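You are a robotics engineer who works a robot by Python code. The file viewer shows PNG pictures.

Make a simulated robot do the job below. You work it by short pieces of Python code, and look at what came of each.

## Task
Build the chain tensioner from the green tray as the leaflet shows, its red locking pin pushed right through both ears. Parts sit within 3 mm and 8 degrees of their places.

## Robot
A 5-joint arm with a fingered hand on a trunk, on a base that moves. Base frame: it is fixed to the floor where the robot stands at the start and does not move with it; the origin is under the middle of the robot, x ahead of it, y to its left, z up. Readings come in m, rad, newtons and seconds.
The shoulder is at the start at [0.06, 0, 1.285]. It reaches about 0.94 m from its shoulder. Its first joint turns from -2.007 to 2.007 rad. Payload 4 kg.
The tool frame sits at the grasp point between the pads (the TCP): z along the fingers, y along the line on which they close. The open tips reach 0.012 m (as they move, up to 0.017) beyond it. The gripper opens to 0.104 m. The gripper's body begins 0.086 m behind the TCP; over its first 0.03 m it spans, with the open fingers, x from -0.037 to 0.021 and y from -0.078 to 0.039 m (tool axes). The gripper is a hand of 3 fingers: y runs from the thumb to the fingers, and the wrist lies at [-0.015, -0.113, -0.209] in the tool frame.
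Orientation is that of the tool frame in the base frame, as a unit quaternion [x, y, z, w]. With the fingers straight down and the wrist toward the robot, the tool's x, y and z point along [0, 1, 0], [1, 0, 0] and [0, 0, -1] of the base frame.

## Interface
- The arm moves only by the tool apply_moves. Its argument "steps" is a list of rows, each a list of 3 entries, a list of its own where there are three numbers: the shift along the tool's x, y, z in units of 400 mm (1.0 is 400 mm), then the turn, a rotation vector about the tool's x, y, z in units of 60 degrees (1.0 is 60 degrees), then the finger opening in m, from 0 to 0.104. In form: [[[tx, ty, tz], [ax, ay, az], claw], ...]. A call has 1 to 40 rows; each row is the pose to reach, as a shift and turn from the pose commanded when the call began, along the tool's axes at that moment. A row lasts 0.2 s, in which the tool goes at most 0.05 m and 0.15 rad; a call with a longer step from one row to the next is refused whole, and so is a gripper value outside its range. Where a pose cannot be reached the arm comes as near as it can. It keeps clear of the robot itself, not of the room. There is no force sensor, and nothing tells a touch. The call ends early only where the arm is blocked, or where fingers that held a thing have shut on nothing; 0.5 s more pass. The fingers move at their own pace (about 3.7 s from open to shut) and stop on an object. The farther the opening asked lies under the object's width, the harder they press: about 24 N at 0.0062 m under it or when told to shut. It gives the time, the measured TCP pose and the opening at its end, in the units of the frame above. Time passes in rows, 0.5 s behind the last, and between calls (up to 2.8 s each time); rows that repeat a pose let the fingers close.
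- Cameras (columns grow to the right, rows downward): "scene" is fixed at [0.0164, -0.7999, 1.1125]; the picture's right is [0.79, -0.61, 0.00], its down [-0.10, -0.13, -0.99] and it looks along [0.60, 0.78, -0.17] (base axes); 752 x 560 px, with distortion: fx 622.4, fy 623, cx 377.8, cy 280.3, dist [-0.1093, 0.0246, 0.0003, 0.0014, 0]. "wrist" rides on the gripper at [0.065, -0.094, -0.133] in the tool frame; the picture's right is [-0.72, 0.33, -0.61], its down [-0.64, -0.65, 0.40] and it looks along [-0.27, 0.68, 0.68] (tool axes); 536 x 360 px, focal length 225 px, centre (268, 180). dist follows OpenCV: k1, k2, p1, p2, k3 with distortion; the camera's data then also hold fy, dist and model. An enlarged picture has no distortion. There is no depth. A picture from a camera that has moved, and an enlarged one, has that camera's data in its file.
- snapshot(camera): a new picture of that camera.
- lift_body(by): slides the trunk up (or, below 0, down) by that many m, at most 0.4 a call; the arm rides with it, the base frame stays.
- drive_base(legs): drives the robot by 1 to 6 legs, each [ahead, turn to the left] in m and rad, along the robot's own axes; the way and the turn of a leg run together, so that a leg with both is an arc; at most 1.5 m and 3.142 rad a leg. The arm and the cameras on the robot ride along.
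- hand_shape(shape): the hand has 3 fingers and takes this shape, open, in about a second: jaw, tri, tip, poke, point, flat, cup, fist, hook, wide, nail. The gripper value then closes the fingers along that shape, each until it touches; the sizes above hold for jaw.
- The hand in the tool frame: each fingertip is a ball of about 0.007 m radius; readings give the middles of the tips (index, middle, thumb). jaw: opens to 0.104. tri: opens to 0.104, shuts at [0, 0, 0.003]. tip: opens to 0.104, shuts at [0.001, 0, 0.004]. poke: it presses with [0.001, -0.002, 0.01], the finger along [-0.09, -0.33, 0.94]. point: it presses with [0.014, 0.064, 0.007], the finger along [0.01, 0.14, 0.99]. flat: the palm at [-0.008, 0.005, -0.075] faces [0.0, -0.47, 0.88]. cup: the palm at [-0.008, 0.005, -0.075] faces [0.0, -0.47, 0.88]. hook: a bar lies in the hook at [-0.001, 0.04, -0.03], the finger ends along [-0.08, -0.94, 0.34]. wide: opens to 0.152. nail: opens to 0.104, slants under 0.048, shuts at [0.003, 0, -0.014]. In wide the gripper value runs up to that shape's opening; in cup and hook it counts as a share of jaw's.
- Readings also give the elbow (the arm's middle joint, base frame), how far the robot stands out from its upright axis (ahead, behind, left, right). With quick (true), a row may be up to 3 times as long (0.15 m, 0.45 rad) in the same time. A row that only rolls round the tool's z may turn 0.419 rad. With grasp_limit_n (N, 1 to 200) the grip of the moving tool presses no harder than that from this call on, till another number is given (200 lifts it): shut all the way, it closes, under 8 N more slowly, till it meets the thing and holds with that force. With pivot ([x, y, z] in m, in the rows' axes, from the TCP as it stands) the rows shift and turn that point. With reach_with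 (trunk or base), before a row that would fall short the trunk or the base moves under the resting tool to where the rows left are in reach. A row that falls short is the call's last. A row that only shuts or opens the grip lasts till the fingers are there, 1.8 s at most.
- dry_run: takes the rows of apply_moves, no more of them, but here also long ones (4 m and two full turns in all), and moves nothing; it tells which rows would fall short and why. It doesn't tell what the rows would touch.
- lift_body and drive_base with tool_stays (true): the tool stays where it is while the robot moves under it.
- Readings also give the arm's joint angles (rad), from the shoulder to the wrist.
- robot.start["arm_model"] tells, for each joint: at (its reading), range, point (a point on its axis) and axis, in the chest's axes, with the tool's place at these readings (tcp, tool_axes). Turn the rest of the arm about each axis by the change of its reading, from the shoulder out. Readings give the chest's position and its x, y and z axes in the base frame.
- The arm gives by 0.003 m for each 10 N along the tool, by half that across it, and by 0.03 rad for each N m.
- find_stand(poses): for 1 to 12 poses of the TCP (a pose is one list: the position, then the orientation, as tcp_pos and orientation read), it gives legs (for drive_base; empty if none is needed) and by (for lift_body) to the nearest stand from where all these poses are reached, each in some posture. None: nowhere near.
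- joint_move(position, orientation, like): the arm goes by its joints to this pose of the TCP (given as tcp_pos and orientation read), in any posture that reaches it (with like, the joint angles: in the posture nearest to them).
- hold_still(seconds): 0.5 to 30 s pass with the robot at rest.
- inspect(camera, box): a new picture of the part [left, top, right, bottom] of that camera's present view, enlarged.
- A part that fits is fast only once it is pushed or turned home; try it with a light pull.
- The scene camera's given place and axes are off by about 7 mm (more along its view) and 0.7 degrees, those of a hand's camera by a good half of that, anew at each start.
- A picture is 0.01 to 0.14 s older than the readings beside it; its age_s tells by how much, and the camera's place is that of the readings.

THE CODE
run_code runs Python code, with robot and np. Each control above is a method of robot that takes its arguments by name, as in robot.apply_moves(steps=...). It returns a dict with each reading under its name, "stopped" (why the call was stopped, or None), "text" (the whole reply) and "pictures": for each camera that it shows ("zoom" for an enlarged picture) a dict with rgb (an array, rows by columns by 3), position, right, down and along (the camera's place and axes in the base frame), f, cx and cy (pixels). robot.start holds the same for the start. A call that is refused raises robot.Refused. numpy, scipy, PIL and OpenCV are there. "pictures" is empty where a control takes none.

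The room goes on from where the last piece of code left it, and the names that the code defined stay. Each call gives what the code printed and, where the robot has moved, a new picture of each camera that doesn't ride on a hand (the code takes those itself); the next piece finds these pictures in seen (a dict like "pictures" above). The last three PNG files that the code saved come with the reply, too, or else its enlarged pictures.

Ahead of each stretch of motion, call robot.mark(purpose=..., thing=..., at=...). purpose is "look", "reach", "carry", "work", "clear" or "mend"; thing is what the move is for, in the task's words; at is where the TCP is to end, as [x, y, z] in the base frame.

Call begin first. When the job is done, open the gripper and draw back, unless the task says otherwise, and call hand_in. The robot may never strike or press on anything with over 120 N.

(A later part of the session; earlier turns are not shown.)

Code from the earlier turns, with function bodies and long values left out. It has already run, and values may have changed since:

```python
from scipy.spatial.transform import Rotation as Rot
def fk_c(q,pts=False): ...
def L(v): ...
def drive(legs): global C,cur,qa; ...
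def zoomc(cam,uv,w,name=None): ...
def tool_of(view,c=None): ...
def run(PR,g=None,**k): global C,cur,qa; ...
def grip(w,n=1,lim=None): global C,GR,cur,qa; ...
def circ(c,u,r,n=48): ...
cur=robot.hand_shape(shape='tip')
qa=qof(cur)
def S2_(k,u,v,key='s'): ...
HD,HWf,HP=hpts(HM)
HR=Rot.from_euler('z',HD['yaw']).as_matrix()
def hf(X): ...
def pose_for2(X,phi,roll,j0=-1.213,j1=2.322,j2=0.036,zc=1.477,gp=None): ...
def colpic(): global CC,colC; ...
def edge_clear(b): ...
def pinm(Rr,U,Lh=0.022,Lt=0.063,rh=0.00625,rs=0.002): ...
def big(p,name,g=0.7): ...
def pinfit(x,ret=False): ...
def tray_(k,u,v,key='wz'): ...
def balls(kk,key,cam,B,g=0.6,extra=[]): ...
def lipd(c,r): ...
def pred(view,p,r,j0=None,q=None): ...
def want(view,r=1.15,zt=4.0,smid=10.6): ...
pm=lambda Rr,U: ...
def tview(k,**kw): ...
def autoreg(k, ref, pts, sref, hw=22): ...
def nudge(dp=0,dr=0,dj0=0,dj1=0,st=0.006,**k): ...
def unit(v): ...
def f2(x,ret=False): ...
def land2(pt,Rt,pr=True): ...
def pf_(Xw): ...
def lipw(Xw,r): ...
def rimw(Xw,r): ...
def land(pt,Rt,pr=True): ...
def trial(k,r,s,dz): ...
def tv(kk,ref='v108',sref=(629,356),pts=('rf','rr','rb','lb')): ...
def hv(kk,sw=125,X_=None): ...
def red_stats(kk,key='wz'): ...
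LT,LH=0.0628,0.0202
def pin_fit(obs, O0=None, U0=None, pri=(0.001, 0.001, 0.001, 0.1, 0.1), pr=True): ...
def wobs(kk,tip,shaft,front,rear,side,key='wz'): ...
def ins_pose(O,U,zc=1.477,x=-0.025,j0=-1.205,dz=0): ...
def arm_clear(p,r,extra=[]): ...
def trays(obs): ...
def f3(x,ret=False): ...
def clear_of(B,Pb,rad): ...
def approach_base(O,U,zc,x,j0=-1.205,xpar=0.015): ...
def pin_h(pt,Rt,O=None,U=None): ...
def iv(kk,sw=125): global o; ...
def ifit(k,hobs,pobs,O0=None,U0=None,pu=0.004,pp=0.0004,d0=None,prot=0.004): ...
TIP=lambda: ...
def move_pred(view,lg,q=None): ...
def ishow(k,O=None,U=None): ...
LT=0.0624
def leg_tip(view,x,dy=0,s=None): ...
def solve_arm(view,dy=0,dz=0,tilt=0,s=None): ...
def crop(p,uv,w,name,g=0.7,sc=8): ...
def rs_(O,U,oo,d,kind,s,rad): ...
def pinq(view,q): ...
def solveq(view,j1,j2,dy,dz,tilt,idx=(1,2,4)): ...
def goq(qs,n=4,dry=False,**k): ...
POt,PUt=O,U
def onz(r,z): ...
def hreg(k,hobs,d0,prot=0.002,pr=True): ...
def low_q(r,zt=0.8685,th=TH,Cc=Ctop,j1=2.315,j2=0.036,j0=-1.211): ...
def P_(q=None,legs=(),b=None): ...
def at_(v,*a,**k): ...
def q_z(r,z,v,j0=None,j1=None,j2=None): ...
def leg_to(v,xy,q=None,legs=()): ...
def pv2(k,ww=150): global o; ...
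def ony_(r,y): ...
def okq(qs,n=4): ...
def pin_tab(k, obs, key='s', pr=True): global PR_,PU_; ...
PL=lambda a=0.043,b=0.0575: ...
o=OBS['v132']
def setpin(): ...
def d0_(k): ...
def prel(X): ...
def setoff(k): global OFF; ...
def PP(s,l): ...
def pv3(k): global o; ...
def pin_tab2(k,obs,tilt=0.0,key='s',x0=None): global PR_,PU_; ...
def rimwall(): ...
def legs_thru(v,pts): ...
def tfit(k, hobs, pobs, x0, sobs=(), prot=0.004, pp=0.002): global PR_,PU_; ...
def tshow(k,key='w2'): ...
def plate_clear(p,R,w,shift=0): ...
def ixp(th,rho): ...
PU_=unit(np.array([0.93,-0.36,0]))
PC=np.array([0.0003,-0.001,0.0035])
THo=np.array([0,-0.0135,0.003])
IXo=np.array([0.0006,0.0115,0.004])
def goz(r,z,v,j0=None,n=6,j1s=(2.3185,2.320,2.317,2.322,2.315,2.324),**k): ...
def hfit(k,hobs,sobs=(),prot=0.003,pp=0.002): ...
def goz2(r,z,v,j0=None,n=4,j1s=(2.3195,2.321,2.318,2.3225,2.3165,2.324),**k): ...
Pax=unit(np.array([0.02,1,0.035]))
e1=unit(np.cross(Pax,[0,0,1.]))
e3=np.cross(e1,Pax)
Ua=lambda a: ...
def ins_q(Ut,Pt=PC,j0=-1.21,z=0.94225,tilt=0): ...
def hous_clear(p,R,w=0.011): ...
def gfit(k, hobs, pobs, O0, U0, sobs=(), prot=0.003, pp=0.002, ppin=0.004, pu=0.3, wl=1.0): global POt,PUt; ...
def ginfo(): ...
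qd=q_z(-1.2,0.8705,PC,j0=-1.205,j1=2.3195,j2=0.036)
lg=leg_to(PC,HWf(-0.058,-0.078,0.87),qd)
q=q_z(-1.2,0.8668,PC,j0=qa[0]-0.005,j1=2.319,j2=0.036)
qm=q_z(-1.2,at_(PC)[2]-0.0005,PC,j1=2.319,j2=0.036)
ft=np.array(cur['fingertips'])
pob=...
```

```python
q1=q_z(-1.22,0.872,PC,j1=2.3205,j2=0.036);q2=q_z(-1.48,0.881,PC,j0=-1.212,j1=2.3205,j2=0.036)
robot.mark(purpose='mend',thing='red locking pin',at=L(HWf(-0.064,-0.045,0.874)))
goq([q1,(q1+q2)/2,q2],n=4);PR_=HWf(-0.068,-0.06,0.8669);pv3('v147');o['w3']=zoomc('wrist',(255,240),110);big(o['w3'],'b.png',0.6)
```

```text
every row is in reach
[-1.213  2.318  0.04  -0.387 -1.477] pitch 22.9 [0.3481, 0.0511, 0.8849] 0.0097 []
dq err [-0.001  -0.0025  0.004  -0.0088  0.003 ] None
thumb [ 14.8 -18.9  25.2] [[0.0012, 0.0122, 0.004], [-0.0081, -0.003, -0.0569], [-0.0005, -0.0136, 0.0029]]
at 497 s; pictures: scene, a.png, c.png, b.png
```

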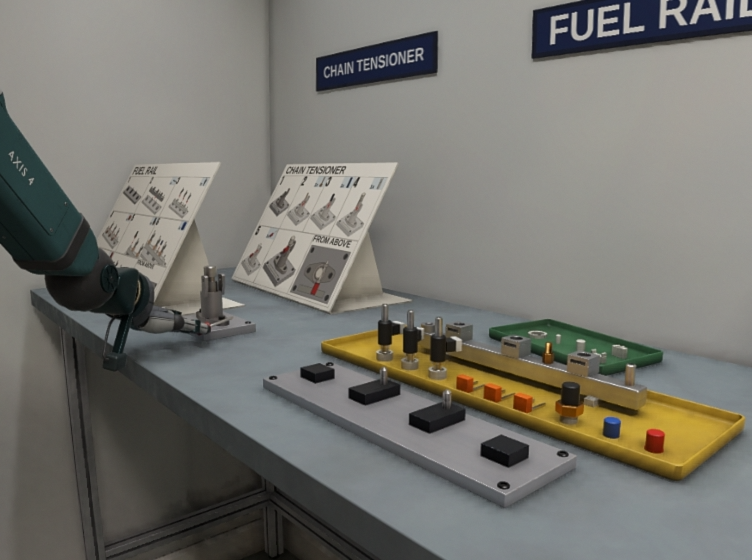

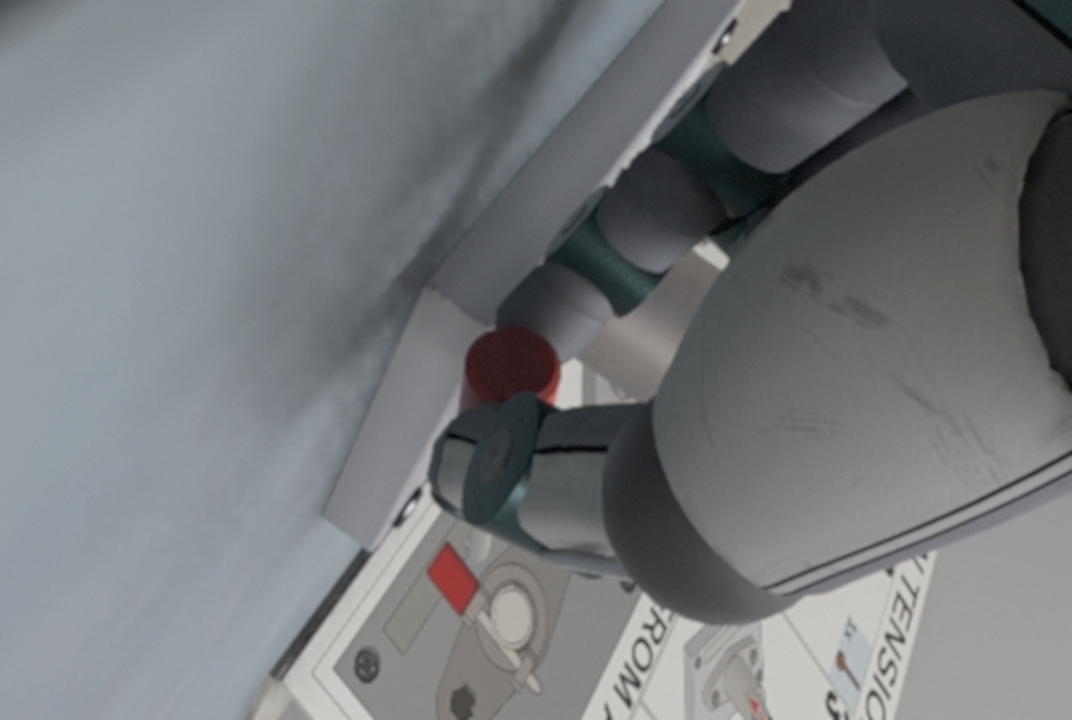

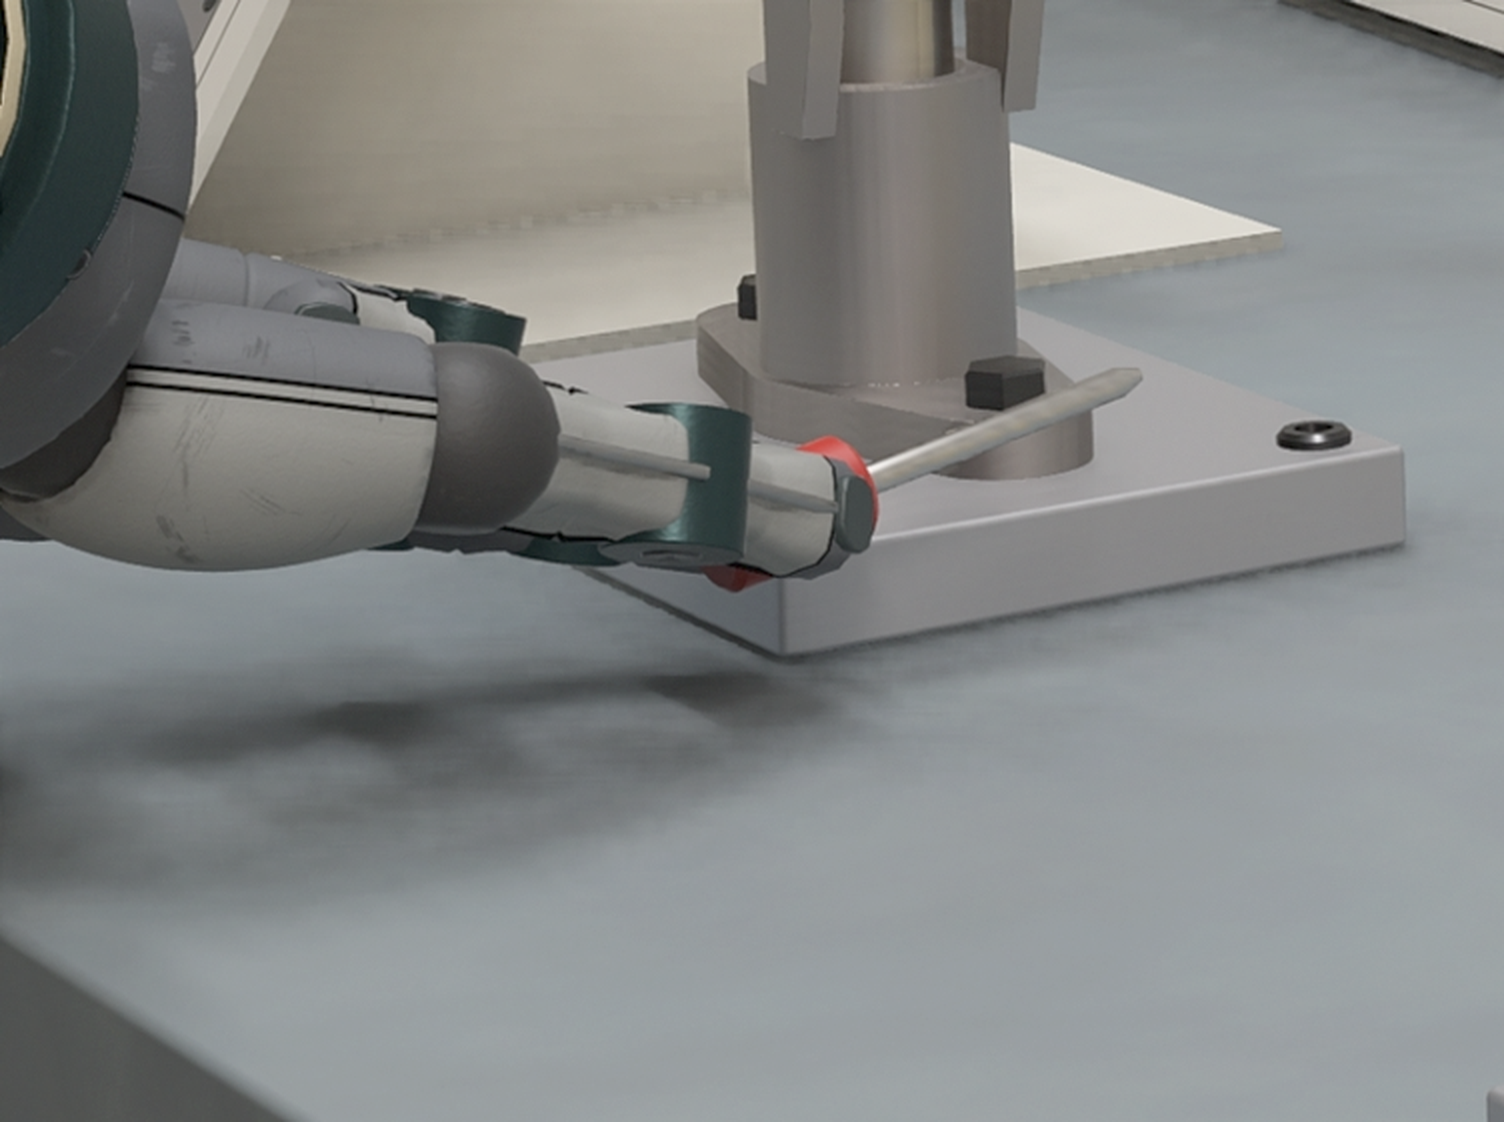

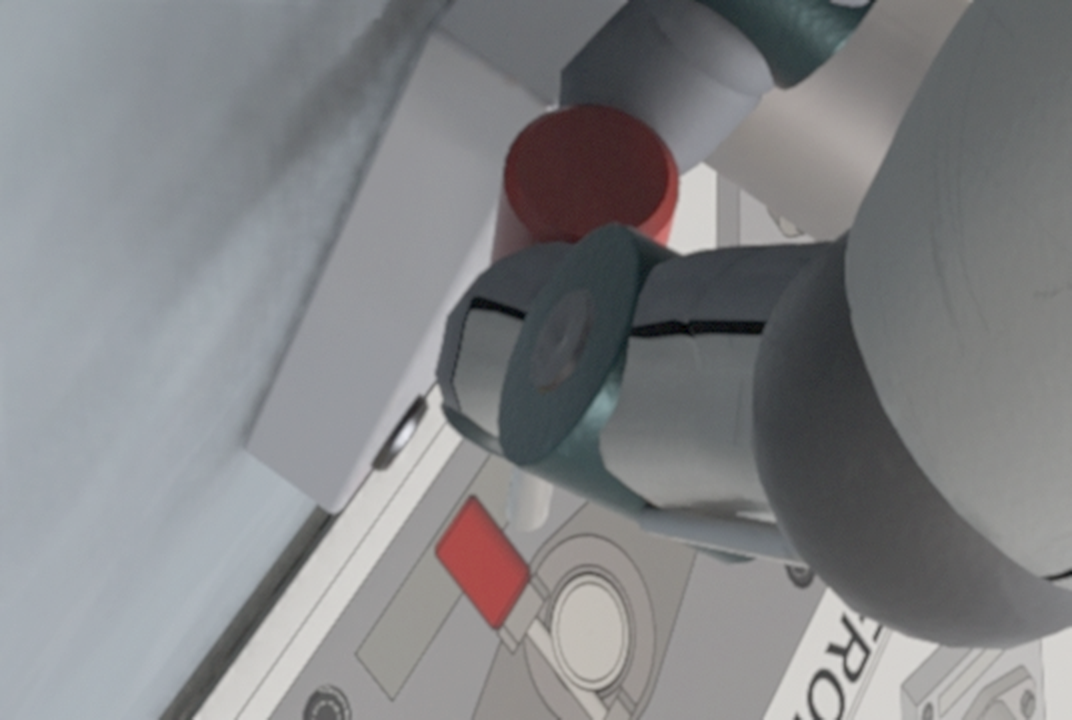

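```python
ft=np.array(cur['fingertips'])
pob=[('w3',591,174,'c',0,0),('w3',493,255,'s',0,0.0069),('w3',671,235,'s',0,0.0069),('w3',507,505,'s',0,0.002),('w3',549,510,'s',0,0.002),('w3',526,531,'r',LT,0.0008),('s',1140,374,'c',LT,0),('s',880,460,'s',0,0.002),('s',890,488,'s',0,0.002),('s',815,440,'s',0,0.0069),('s',760,582,'s',0,0.0069),('s',878,505,'r',LH-0.001,0.0069)]
gfit('v147',[('FRb','w3',437,28),('RRb','w3',247,447),('RRt','w3',333,514),('RR','w3',404,436),('FL','w2',727,38)],pob,PC-Ua(33)*0.006,Ua(33),[(ft[2],810,515)])
def pinh(q=None,legs=()):
    p,R=P_(q,legs);O=hf(p+R@POt);u=(R@PUt)@HR;t=(-0.044-O[0])/u[0];X=O+u*t
    print('rear',(O*1e3).round(1),'tip',((O+u*LT)*1e3).round(1),'yaw %.1f tilt %.1f | at edge: s %.1f y %.1f z %.1f'%(np.degrees(np.arctan2(u[1],u[0])),np.degrees(np.arcsin(u[2])),t*1e3,X[1]*1e3,X[2]*1e3))
pinh();S25=POt+PUt*0.0245
qd=q_z(-1.48,0.8765,S25,j0=-1.215,j1=2.3195,j2=0.036);lg=leg_to(S25,HWf(-0.044,-0.0405,0.87),qd);print(lg);pinh(None,[lg]);pinh(qd,[lg]);print(hf(at_(IXo,qd,[lg])))
for n,uv,z in [('flange top at right end',(1090,403),0.882),('bolt top',(1005,367),0.888)]:print(n,hf(onz(S2_('v147',*uv),z)))
fl=[circ(HWf(0,-0.0338,z),np.array([0,0,1.]),r) for z,r in [(0.874,0.010),(0.882,0.010),(0.8868,0.0052)]];balls('v147','s','s',[],extra=fl).save('c.png')
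```

```text
dd [-0.0006 -0.     -0.0006 -0.002   0.001   0.0011] res [ 0.7 -0.8  0.4  0.3 -0.6  0.1 -0.3  0.4 -0.6  0.   0.   0.5 -0.1  0.  -0.  -0.3  0.3 -0.1  0.1 -0.2  0.2 -0.2 -0.1  0.1  0.   0.3  0.  -0.3  0.4 -0.3  0.2
  0.4 -0.2 -0.2]
OFF [ 0.0027 -0.0021 -0.0023 -0.0034  0.0058 -0.0024] vs reading [ 0.001  -0.0031 -0.0015]
U [-0.538 -0.015  0.843] a 32.5 skew 0.2 pinch s 5.9 off-centre 0.5 tips apart 25.9 n [-0.84  0.08 -0.54] axis pt [0.     0.0008 0.0033]
rear [-60.1 -73.2 880.9] tip [  1.1 -69.6 892.4] yaw 3.3 tilt 10.6 | at edge: s 16.4 y -72.2 z 883.9
[0.0317 0.0765]
rear [-63.7 -41.8 880.9] tip [ -3.  -33.6 892.4] yaw 7.7 tilt 10.6 | at edge: s 20.3 y -39.1 z 884.6
rear [-68.  -43.9 872.8] tip [ -6.9 -35.2 882.2] yaw 8.1 tilt 8.7 | at edge: s 24.5 y -40.5 z 876.5
[-0.0631 -0.0328  0.8708]
flange top at right end [ 0.0087 -0.0406  0.882 ]
bolt top [-0.002  -0.0378  0.888 ]
at 497 s; pictures: c.png
```

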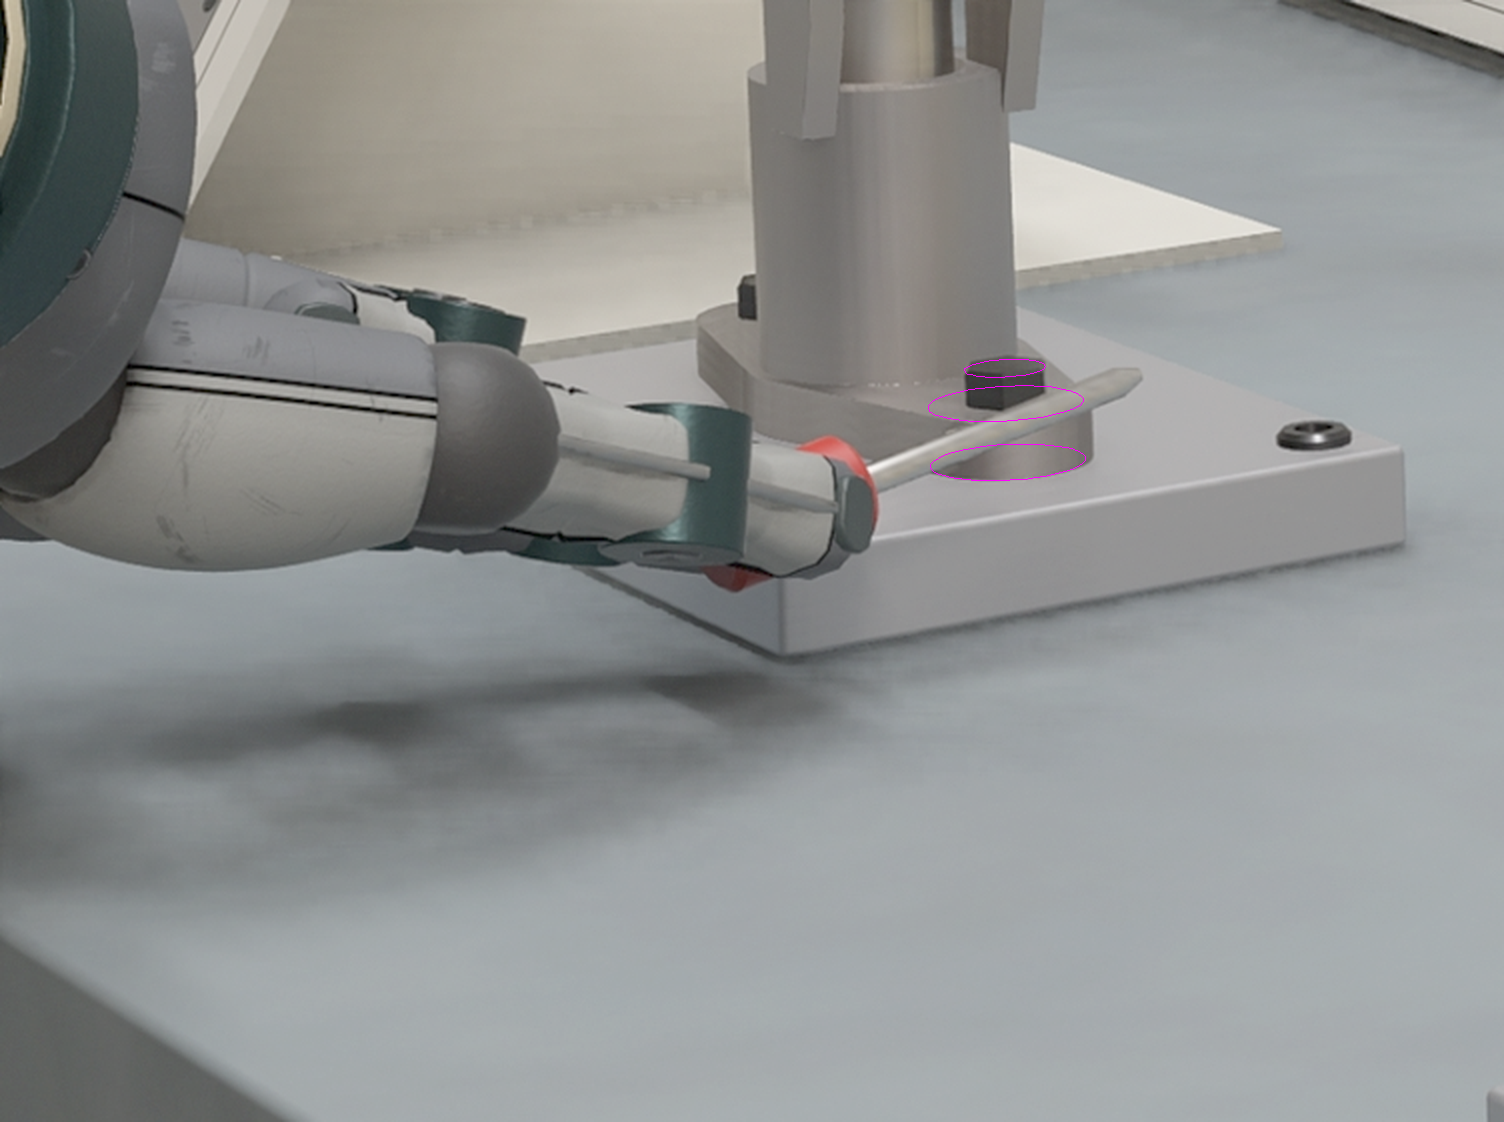

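```python
qd=q_z(-1.6,0.8772,S25,j0=-1.210,j1=2.3195,j2=0.036);lg=leg_to(S25,HWf(-0.044,-0.0405,0.87),qd);print(lg);pinh(None,[lg]);pinh(qd,[lg]);print(hf(at_(IXo,qd,[lg])),plate_clear(*P_(None,[lg*0.4]),0.011),plate_clear(*P_(None,[lg]),0.011))
lgs=[[0,0.03]];lgs.append(leg_to(S25,HWf(-0.044,-0.0405,0.87),qd,legs=lgs));print(lgs);pinh(None,lgs[:1])
drive(lgs);goz(-1.6,0.8782,S25,-1.210,n=6);pinh();PR_=HWf(-0.068,-0.045,0.8669);pv3('v148');o['w3']=zoomc('wrist',(255,240),110);big(o['w3'],'b.png',0.6)
```

```text
[0.0302 0.0805]
rear [-66.7 -38.7 880.9] tip [ -6.  -30.2 892.4] yaw 7.9 tilt 10.6 | at edge: s 23.4 y -35.5 z 885.2
rear [-67.5 -45.6 872.5] tip [ -7.6 -32.7 884.5] yaw 12.1 tilt 11.2 | at edge: s 24.5 y -40.5 z 877.2
[-0.0631 -0.0344  0.8697] (np.float64(7.1), 0) (np.float64(10.5), 42)
[[0, 0.03], array([0.0294, 0.0492])]
rear [-72.  -54.6 880.9] tip [-10.9 -49.3 892.4] yaw 5.0 tilt 10.6 | at edge: s 28.6 y -52.2 z 886.2
drive [-0.2262, -0.3891, -0.394] [-1.213  2.32   0.038 -0.386 -1.477] [0.3397, 0.0839, 0.8865] [] dt 1.8
every row is in reach
[-1.21   2.318  0.038 -0.328 -1.6  ] pitch 26.2 [0.3401, 0.0784, 0.8777] 0.0097 []
dq err [ 0.     -0.0005  0.002  -0.0032  0.    ] None
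rear [-65.8 -46.1 873.5] tip [ -6.  -33.4 885.7] yaw 11.9 tilt 11.4 | at edge: s 22.8 y -41.5 z 877.9
thumb [ 9.  -5.4 17.9] [[0.0012, 0.0122, 0.004], [-0.0081, -0.003, -0.0569], [-0.0005, -0.0136, 0.0029]]
at 500 s; pictures: scene, a.png, c.png, b.png
```

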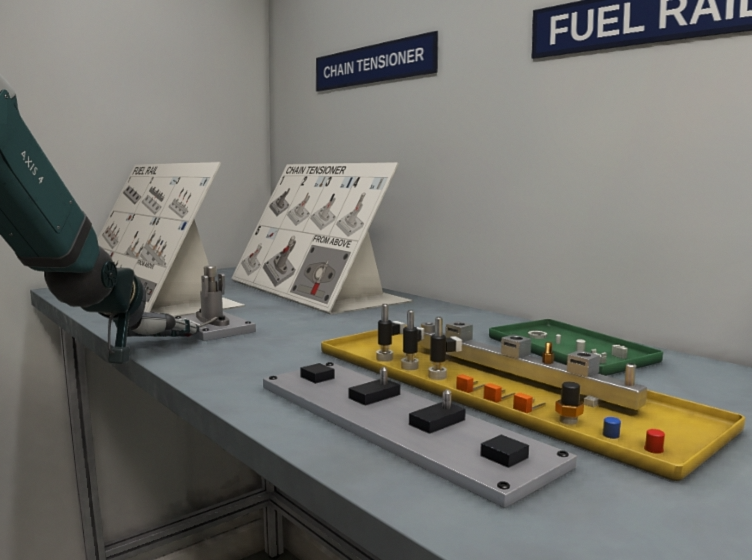

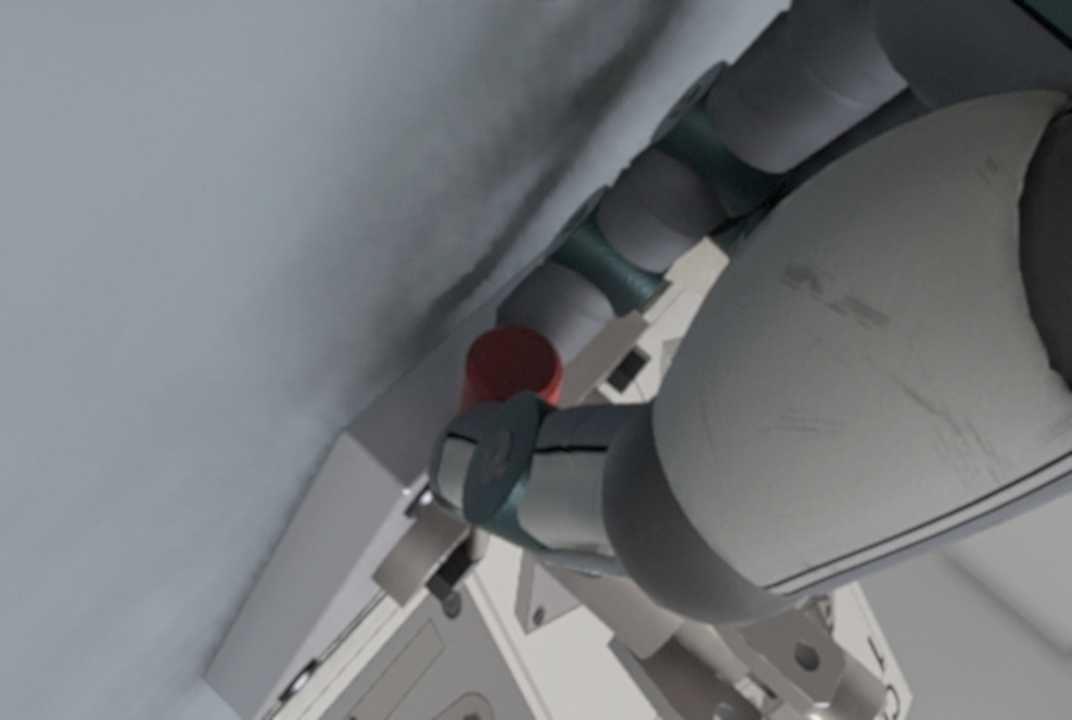

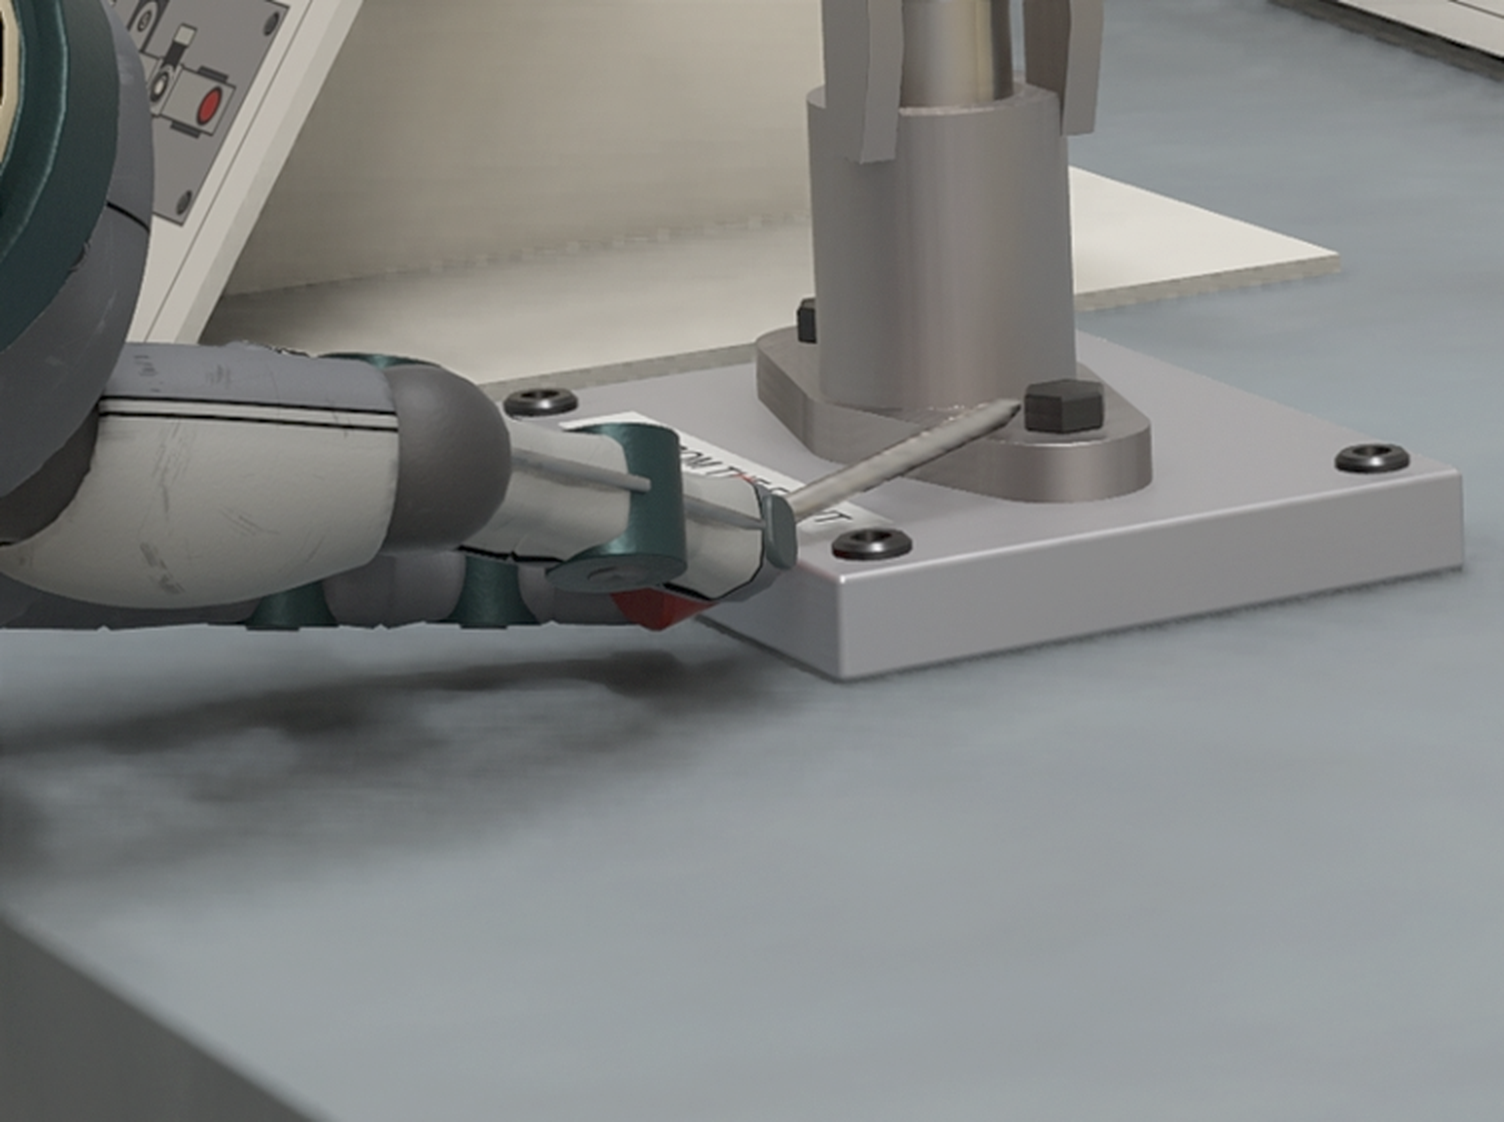

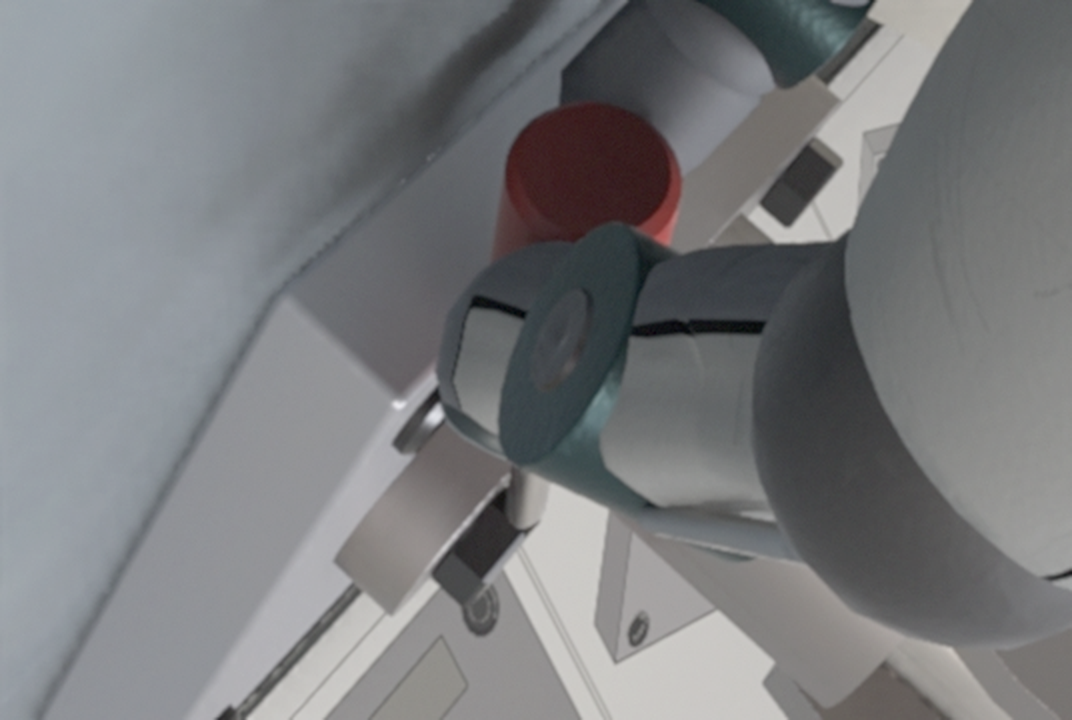

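```python
ft=np.array(cur['fingertips'])
pob=[('w3',593,173,'c',0,0),('w3',494,255,'s',0,0.0069),('w3',673,235,'s',0,0.0069),('w3',506,505,'s',0,0.002),('w3',545,505,'s',0,0.002),('w3',523,530,'r',LT,0.0008),('s',1019,404,'c',LT,0),('s',800,490,'s',0,0.002),('s',810,518,'s',0,0.002),('s',690,616,'s',0,0.0069)]
gfit('v148',[('FRb','w3',284,290),('FRt','w3',398,404),('RRb','w2',204,675),('RR','w2',302,683),('h1','w2',807,657)],pob,POt,PUt,[(ft[2],735,540)],ppin=0.0005,pu=0.01)
pinh();print([(at_(c[:3])[2]-c[3]-0.86).round(4) for c in [[0.065,-0.094,-0.133,0.02],[0.072,-0.11,-0.15,0.025]]],at_([0.072,-0.11,-0.15]))
```

```text
dd [-0.0008 -0.0016  0.0013  0.0015  0.0021  0.0011] res [ 0.3 -0.3  0.4 -0.2  0.2 -0.2 -0.  -0.  -0.3  0.1 -0.1  0.1 -0.   0.   0.1 -0.1  0.1 -0.1 -0.2  0.1 -0.1 -0.2 -0.1 -0.   0.1  0.2 -0.1 -0.1 -0.2  0.3 -0.2
 -0.2]
OFF [ 0.0019 -0.0036 -0.001  -0.002   0.008  -0.0013] vs reading [ 0.0006 -0.0046 -0.0004]
U [-0.533 -0.017  0.846] a 32.2 skew 0.1 pinch s 6.2 off-centre 0.4 tips apart 25.9 n [-0.84  0.08 -0.53] axis pt [0.0001 0.0008 0.0033]
rear [-67.  -47.7 874.6] tip [ -7.1 -35.2 886.5] yaw 11.7 tilt 11.0 | at edge: s 24.0 y -42.9 z 879.2
[np.float64(0.0119), np.float64(0.0111)] [ 0.2043 -0.0705  0.8961]
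at 500 s; pictures: none, as the robot has not moved
```

```python
S25=POt+PUt*0.024
q=q_z(-1.6,0.8765,S25,j0=qa[0]-0.001,j1=qa[1]-0.001,j2=qa[2]-0.002);pinh(q)
PRq=[fk_c(qa+(q-qa)*t) for t in (0.33,0.66,1,1,1,1,1)];gs=[0,0,0,0,0.021,0.021,0.021];GR=0.021
run(PRq,gs);print(cur['stopped']);pv3('v149');o['w3']=zoomc('wrist',(255,240),110);big(o['w3'],'b.png',0.6)
```

```text
rear [-68.3 -47.9 872.3] tip [ -8.2 -35.2 883.3] yaw 11.9 tilt 10.1 | at edge: s 25.2 y -42.8 z 876.7
[-1.21   2.313  0.045 -0.311 -1.602] pitch 27.3 [0.3395, 0.078, 0.8759] 0.0183 []
None
thumb [ 7.2 -7.9 16. ] [[0.0011, 0.0166, 0.0048], [-0.0091, -0.0038, -0.0471], [-0.0008, -0.0178, 0.0027]]
at 503 s; pictures: scene, a.png, c.png, b.png
```

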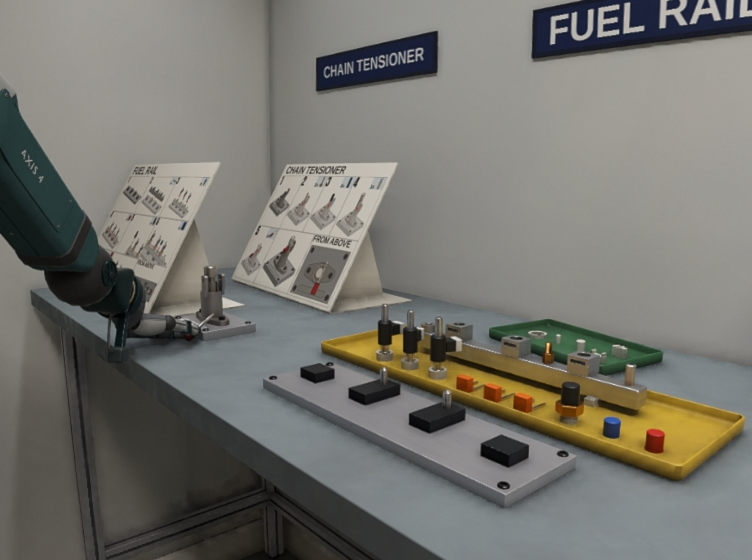

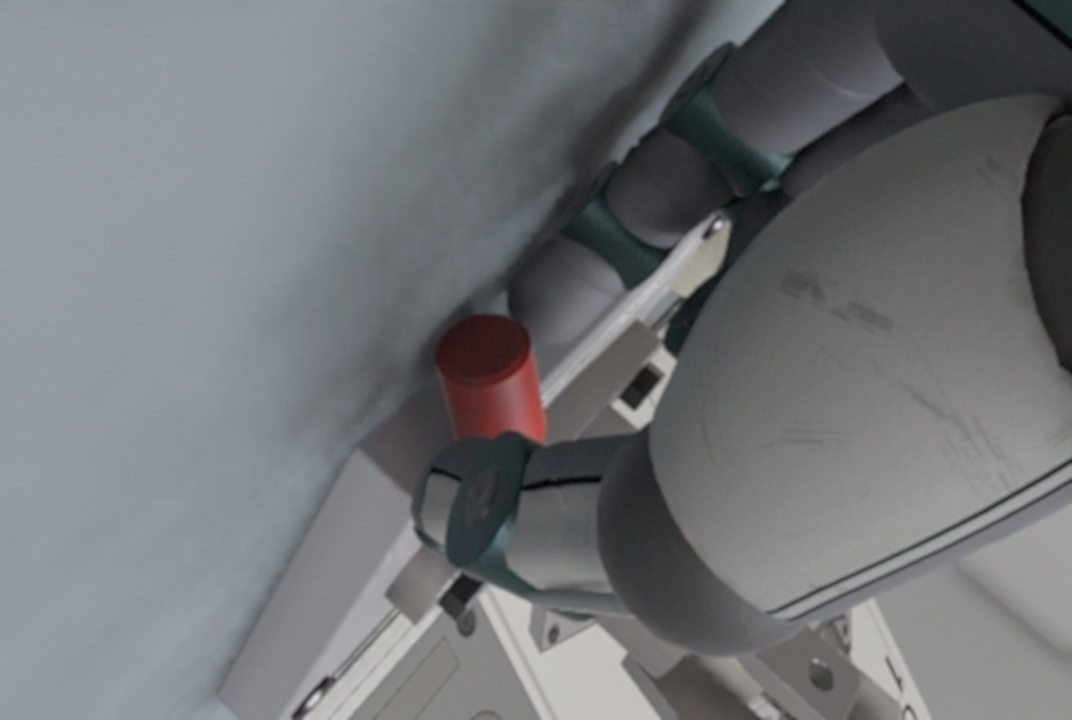

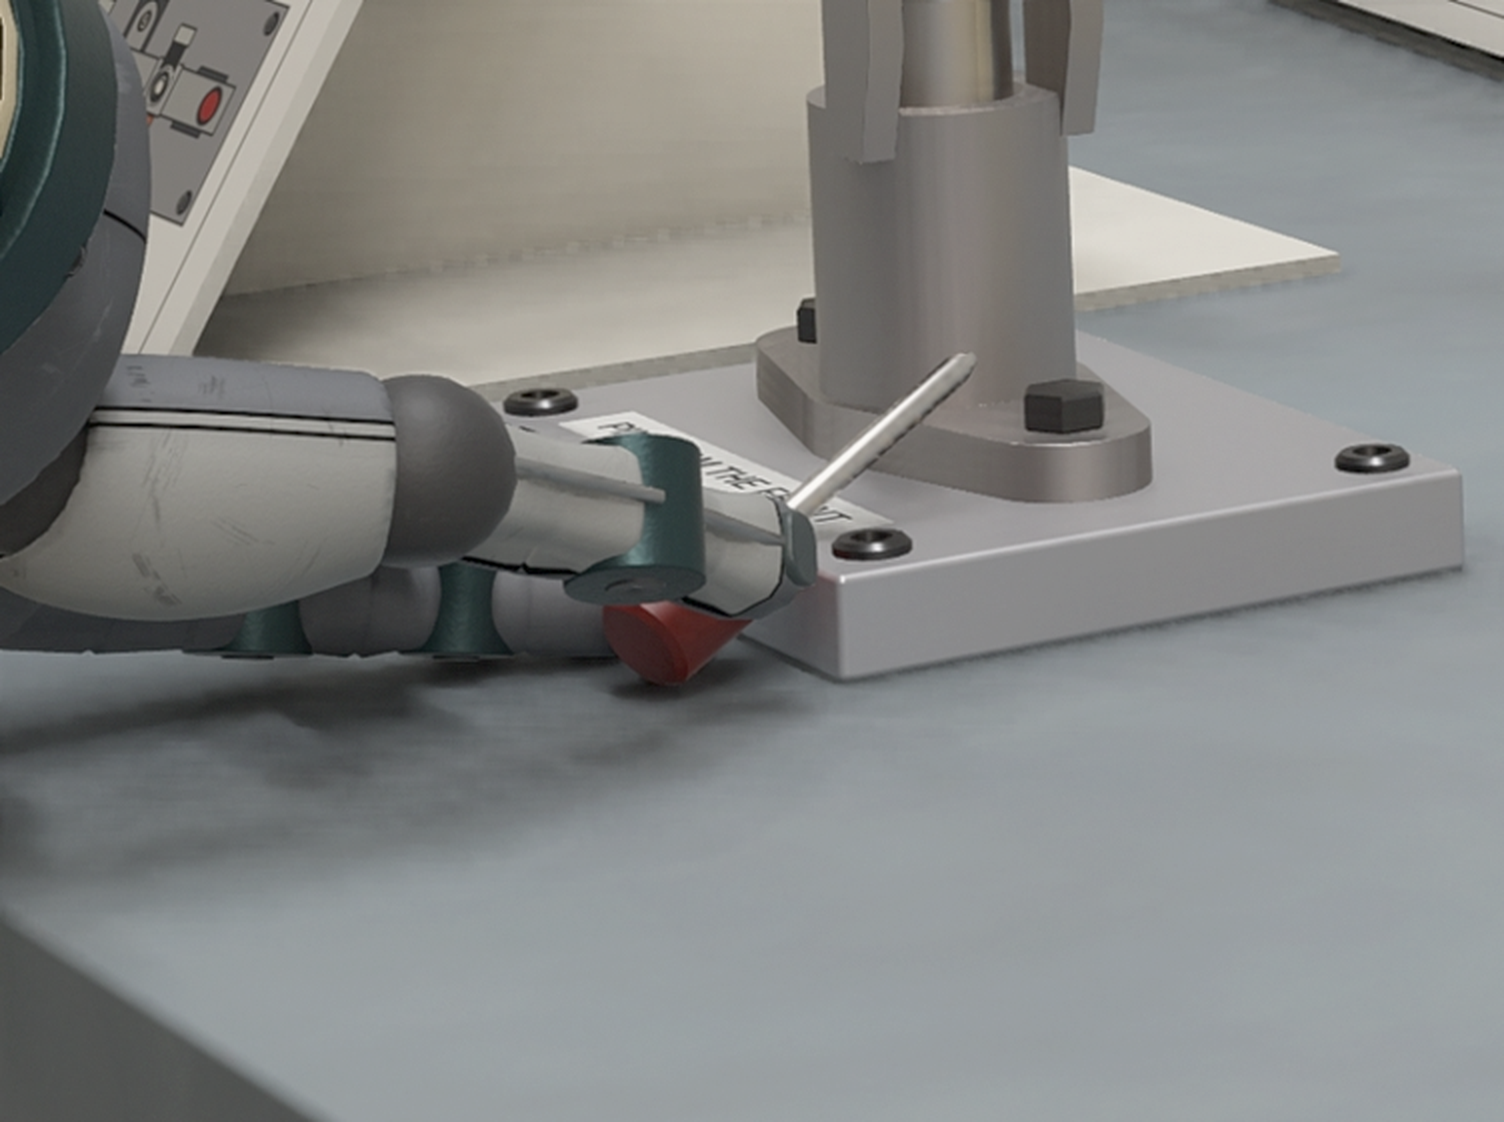

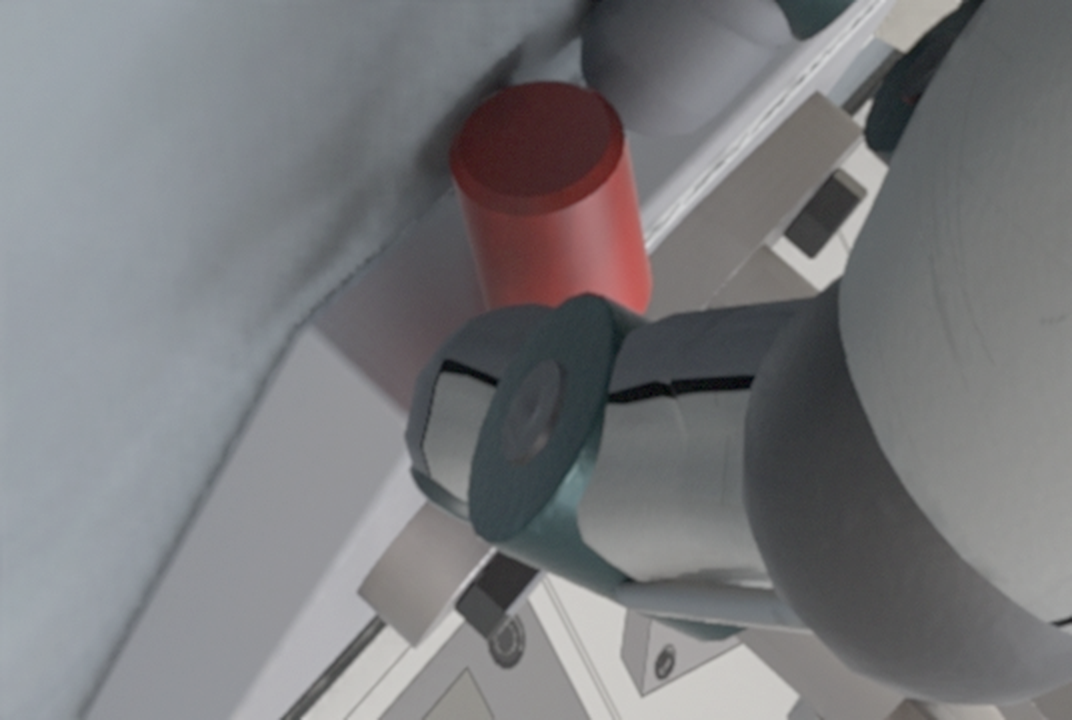

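```python
ft=np.array(cur['fingertips'])
pob=[('w3',536,140,'c',0,0),('w3',462,210,'s',0,0.0069),('w3',484,300,'s',0,0.0069),('w3',633,175,'s',0,0.0069),('w3',650,260,'s',0,0.0069),('s',971,357,'c',LT,0),('s',800,490,'s',0,0.002),('s',820,510,'s',0,0.002),('s',715,657,'s',0,0.0069),('s',603,620,'r',0.001,0.0069),('s',668,686,'r',0.001,0.0069)]
gfit('v149',[('FRb','w3',310,321),('RRb','w2',217,693),('RR','w2',316,698),('FL','w2',715,225),('h1','w2',822,675)],pob,POt,Ua(43),[(ft[2],750,555)],ppin=0.01)
def world_pin(k):
    global PO3,PU3,PR_,PU_
    pt,Rt=tool_of(k);PO3,PU3=pt+Rt@POt,Rt@PUt;PR_,PU_=np.r_[PO3[:2],0.8669],unit(np.r_[PU3[:2],0])
pinh();world_pin('v149')
def p3(X):l=unit(np.cross([0,0,1],PU3));return (np.array([PU3,l,np.cross(PU3,l)])@(X-PO3)*1e3).round(1)
def ga(q=None,legs=(),U=None):
    R=P_(q,legs)[1];u=R.T@(PU3 if U is None else U);return 'a %.1f skew %.1f'%(np.degrees(np.arctan2(-u@e1,u@e3)),np.degrees(np.arcsin(u@Pax)))
for r in [-1.3,-1.2,-1.1,-1.0]:
    q=q_z(r,(PO3+PU3*0.007)[2],PC,j1=2.3185,j2=0.036);print(r,p3(at_(PC,q)),ga(q),'| yawed by -15:',ga(q,U=Rot.from_euler('z',-15,degrees=True).apply(PU3)),'thumb z',at_(THo,q)[2].round(4))
balls('v149','s','s',[],extra=pinm(PO3,PU3,LH,LT,0.0069,0.002)).save('c.png')
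```

```text
dd [-0.0002  0.0004  0.0004  0.0037 -0.0004  0.004 ] res [ 0.3 -0.4  0.2 -0.1 -0.  -0.5 -0.1  0.1  0.4 -0.2  0.1 -0.3 -0.   0.   0.1  0.  -0.   0.   0.   0.2  0.1  0.2  0.  -0.   0.1 -0.3 -0.1  0.1  0.  -0.1  0.4
 -0.2 -0.3]
OFF [ 0.0017 -0.0032 -0.0006  0.0017  0.0076  0.0027] vs reading [ 0.0002 -0.0049 -0.0015]
U [-0.741 -0.028  0.671] a 47.8 skew -1.1 pinch s 6.9 off-centre -3.3 tips apart 34.5 n [-0.67  0.08 -0.74] axis pt [0.0025 0.0022 0.0064]
rear [-66.3 -48.  866.3] tip [-12.2 -32.  892.9] yaw 16.5 tilt 25.2 | at edge: s 25.7 y -41.4 z 877.3
-1.3 [1.1 2.6 2.8] a 56.7 skew 10.2 | yawed by -15: a 54.8 skew -3.3 thumb z 0.8706
-1.2 [0.4 5.2 3.1] a 59.1 skew 14.2 | yawed by -15: a 57.9 skew 0.7 thumb z 0.8697
-1.1 [-0.5  8.   3.5] a 61.3 skew 18.2 | yawed by -15: a 60.8 skew 4.7 thumb z 0.8687
-1.0 [-1.5 11.1  4. ] a 63.6 skew 22.3 | yawed by -15: a 63.7 skew 8.8 thumb z 0.8679
at 503 s; pictures: c.png
```

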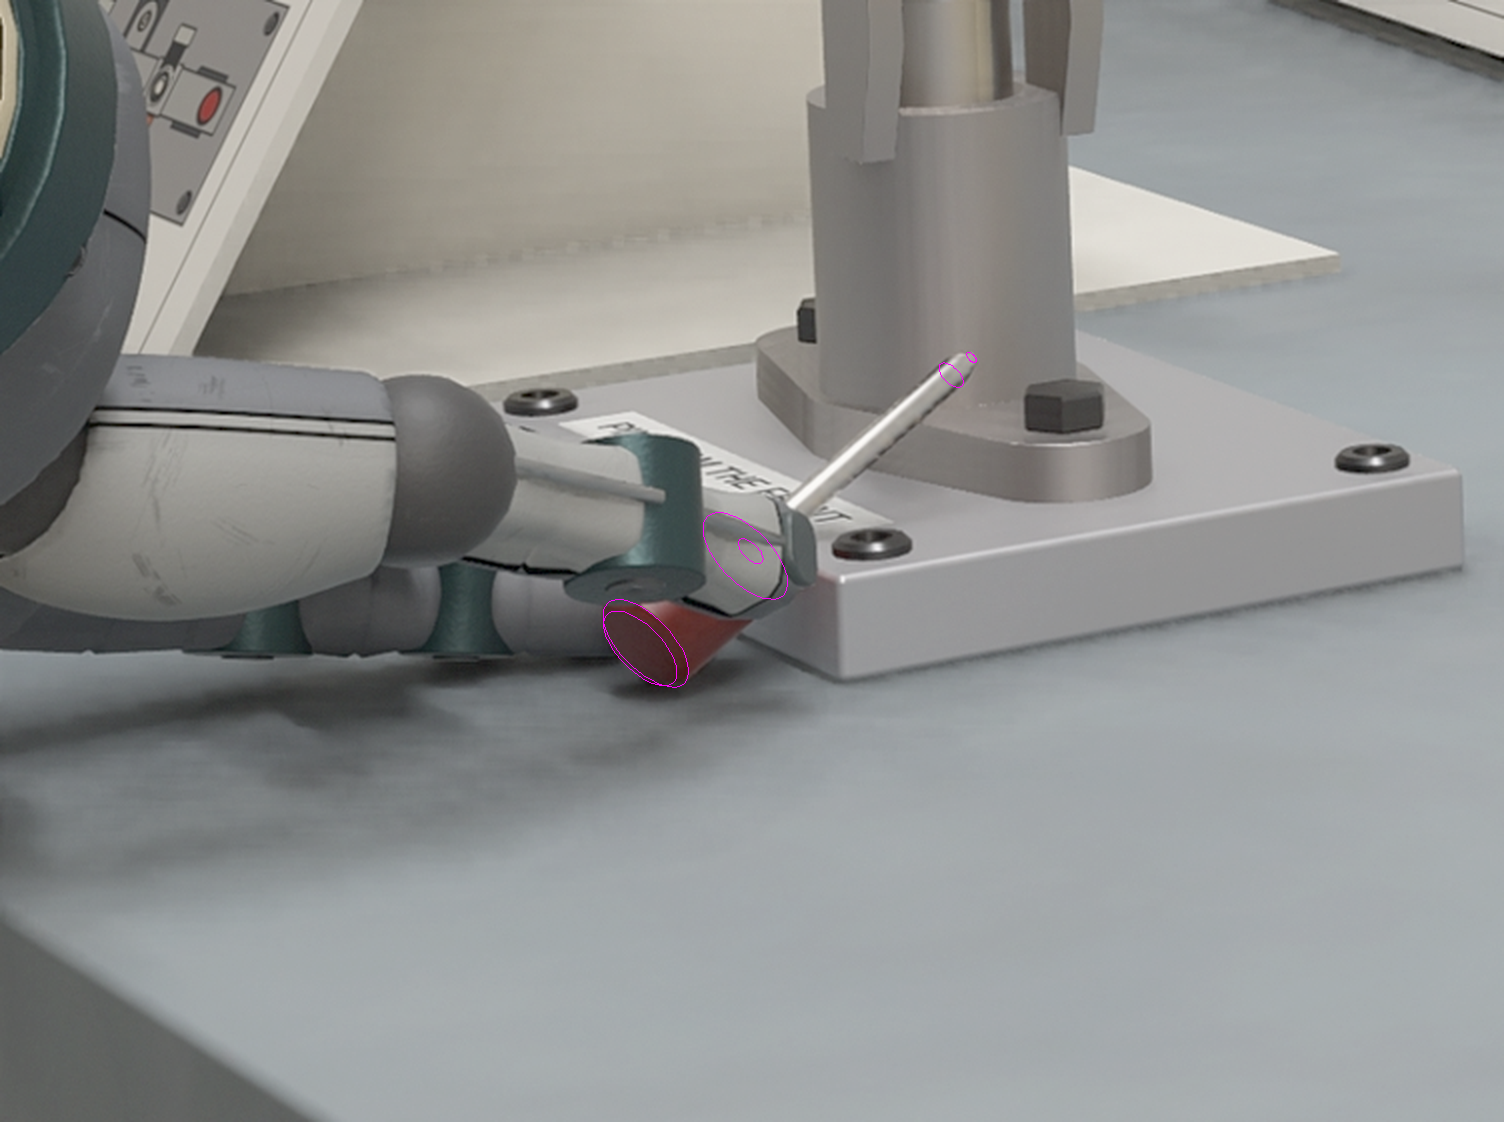

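```python
GR=0.030
robot.mark(purpose='reach',thing='red locking pin',at=L(HWf(-0.063,-0.039,0.871)))
q1=q_z(-1.52,0.8715,PC,j1=2.319,j2=0.036);q2=q_z(-1.15,0.8697,PC,j0=-1.207,j1=2.319,j2=0.036)
if goq([q1,(q1+q2)/2,q2],n=5) and not cur['stopped'] and abs(qa[4]+1.15)<0.02:
    lg=leg_to(PC,HWf(-0.0612,-0.0395,0.87));print(lg);drive([lg])
pv3('v150');o['w3']=zoomc('wrist',(255,240),110);big(o['w3'],'b.png',0.6)
```

```text
every row is in reach
[-1.21   2.313  0.045 -0.365 -1.15 ] pitch 24.2 [0.3322, 0.0828, 0.8722] 0.0304 []
dq err [-0.003  -0.006   0.009  -0.0034  0.    ] None
[0.0156 0.0148]
drive [-0.2105, -0.393, -0.382] [-1.208  2.311  0.049 -0.367 -1.15 ] [0.3414, 0.0866, 0.8711] [] dt 1.2
thumb [ 9.8  0.3 11.7] [[-0.0004, 0.0224, 0.0045], [-0.0087, -0.0031, -0.0472], [-0.0012, -0.0228, 0.0027]]
at 507 s; pictures: scene, a.png, c.png, b.png
```

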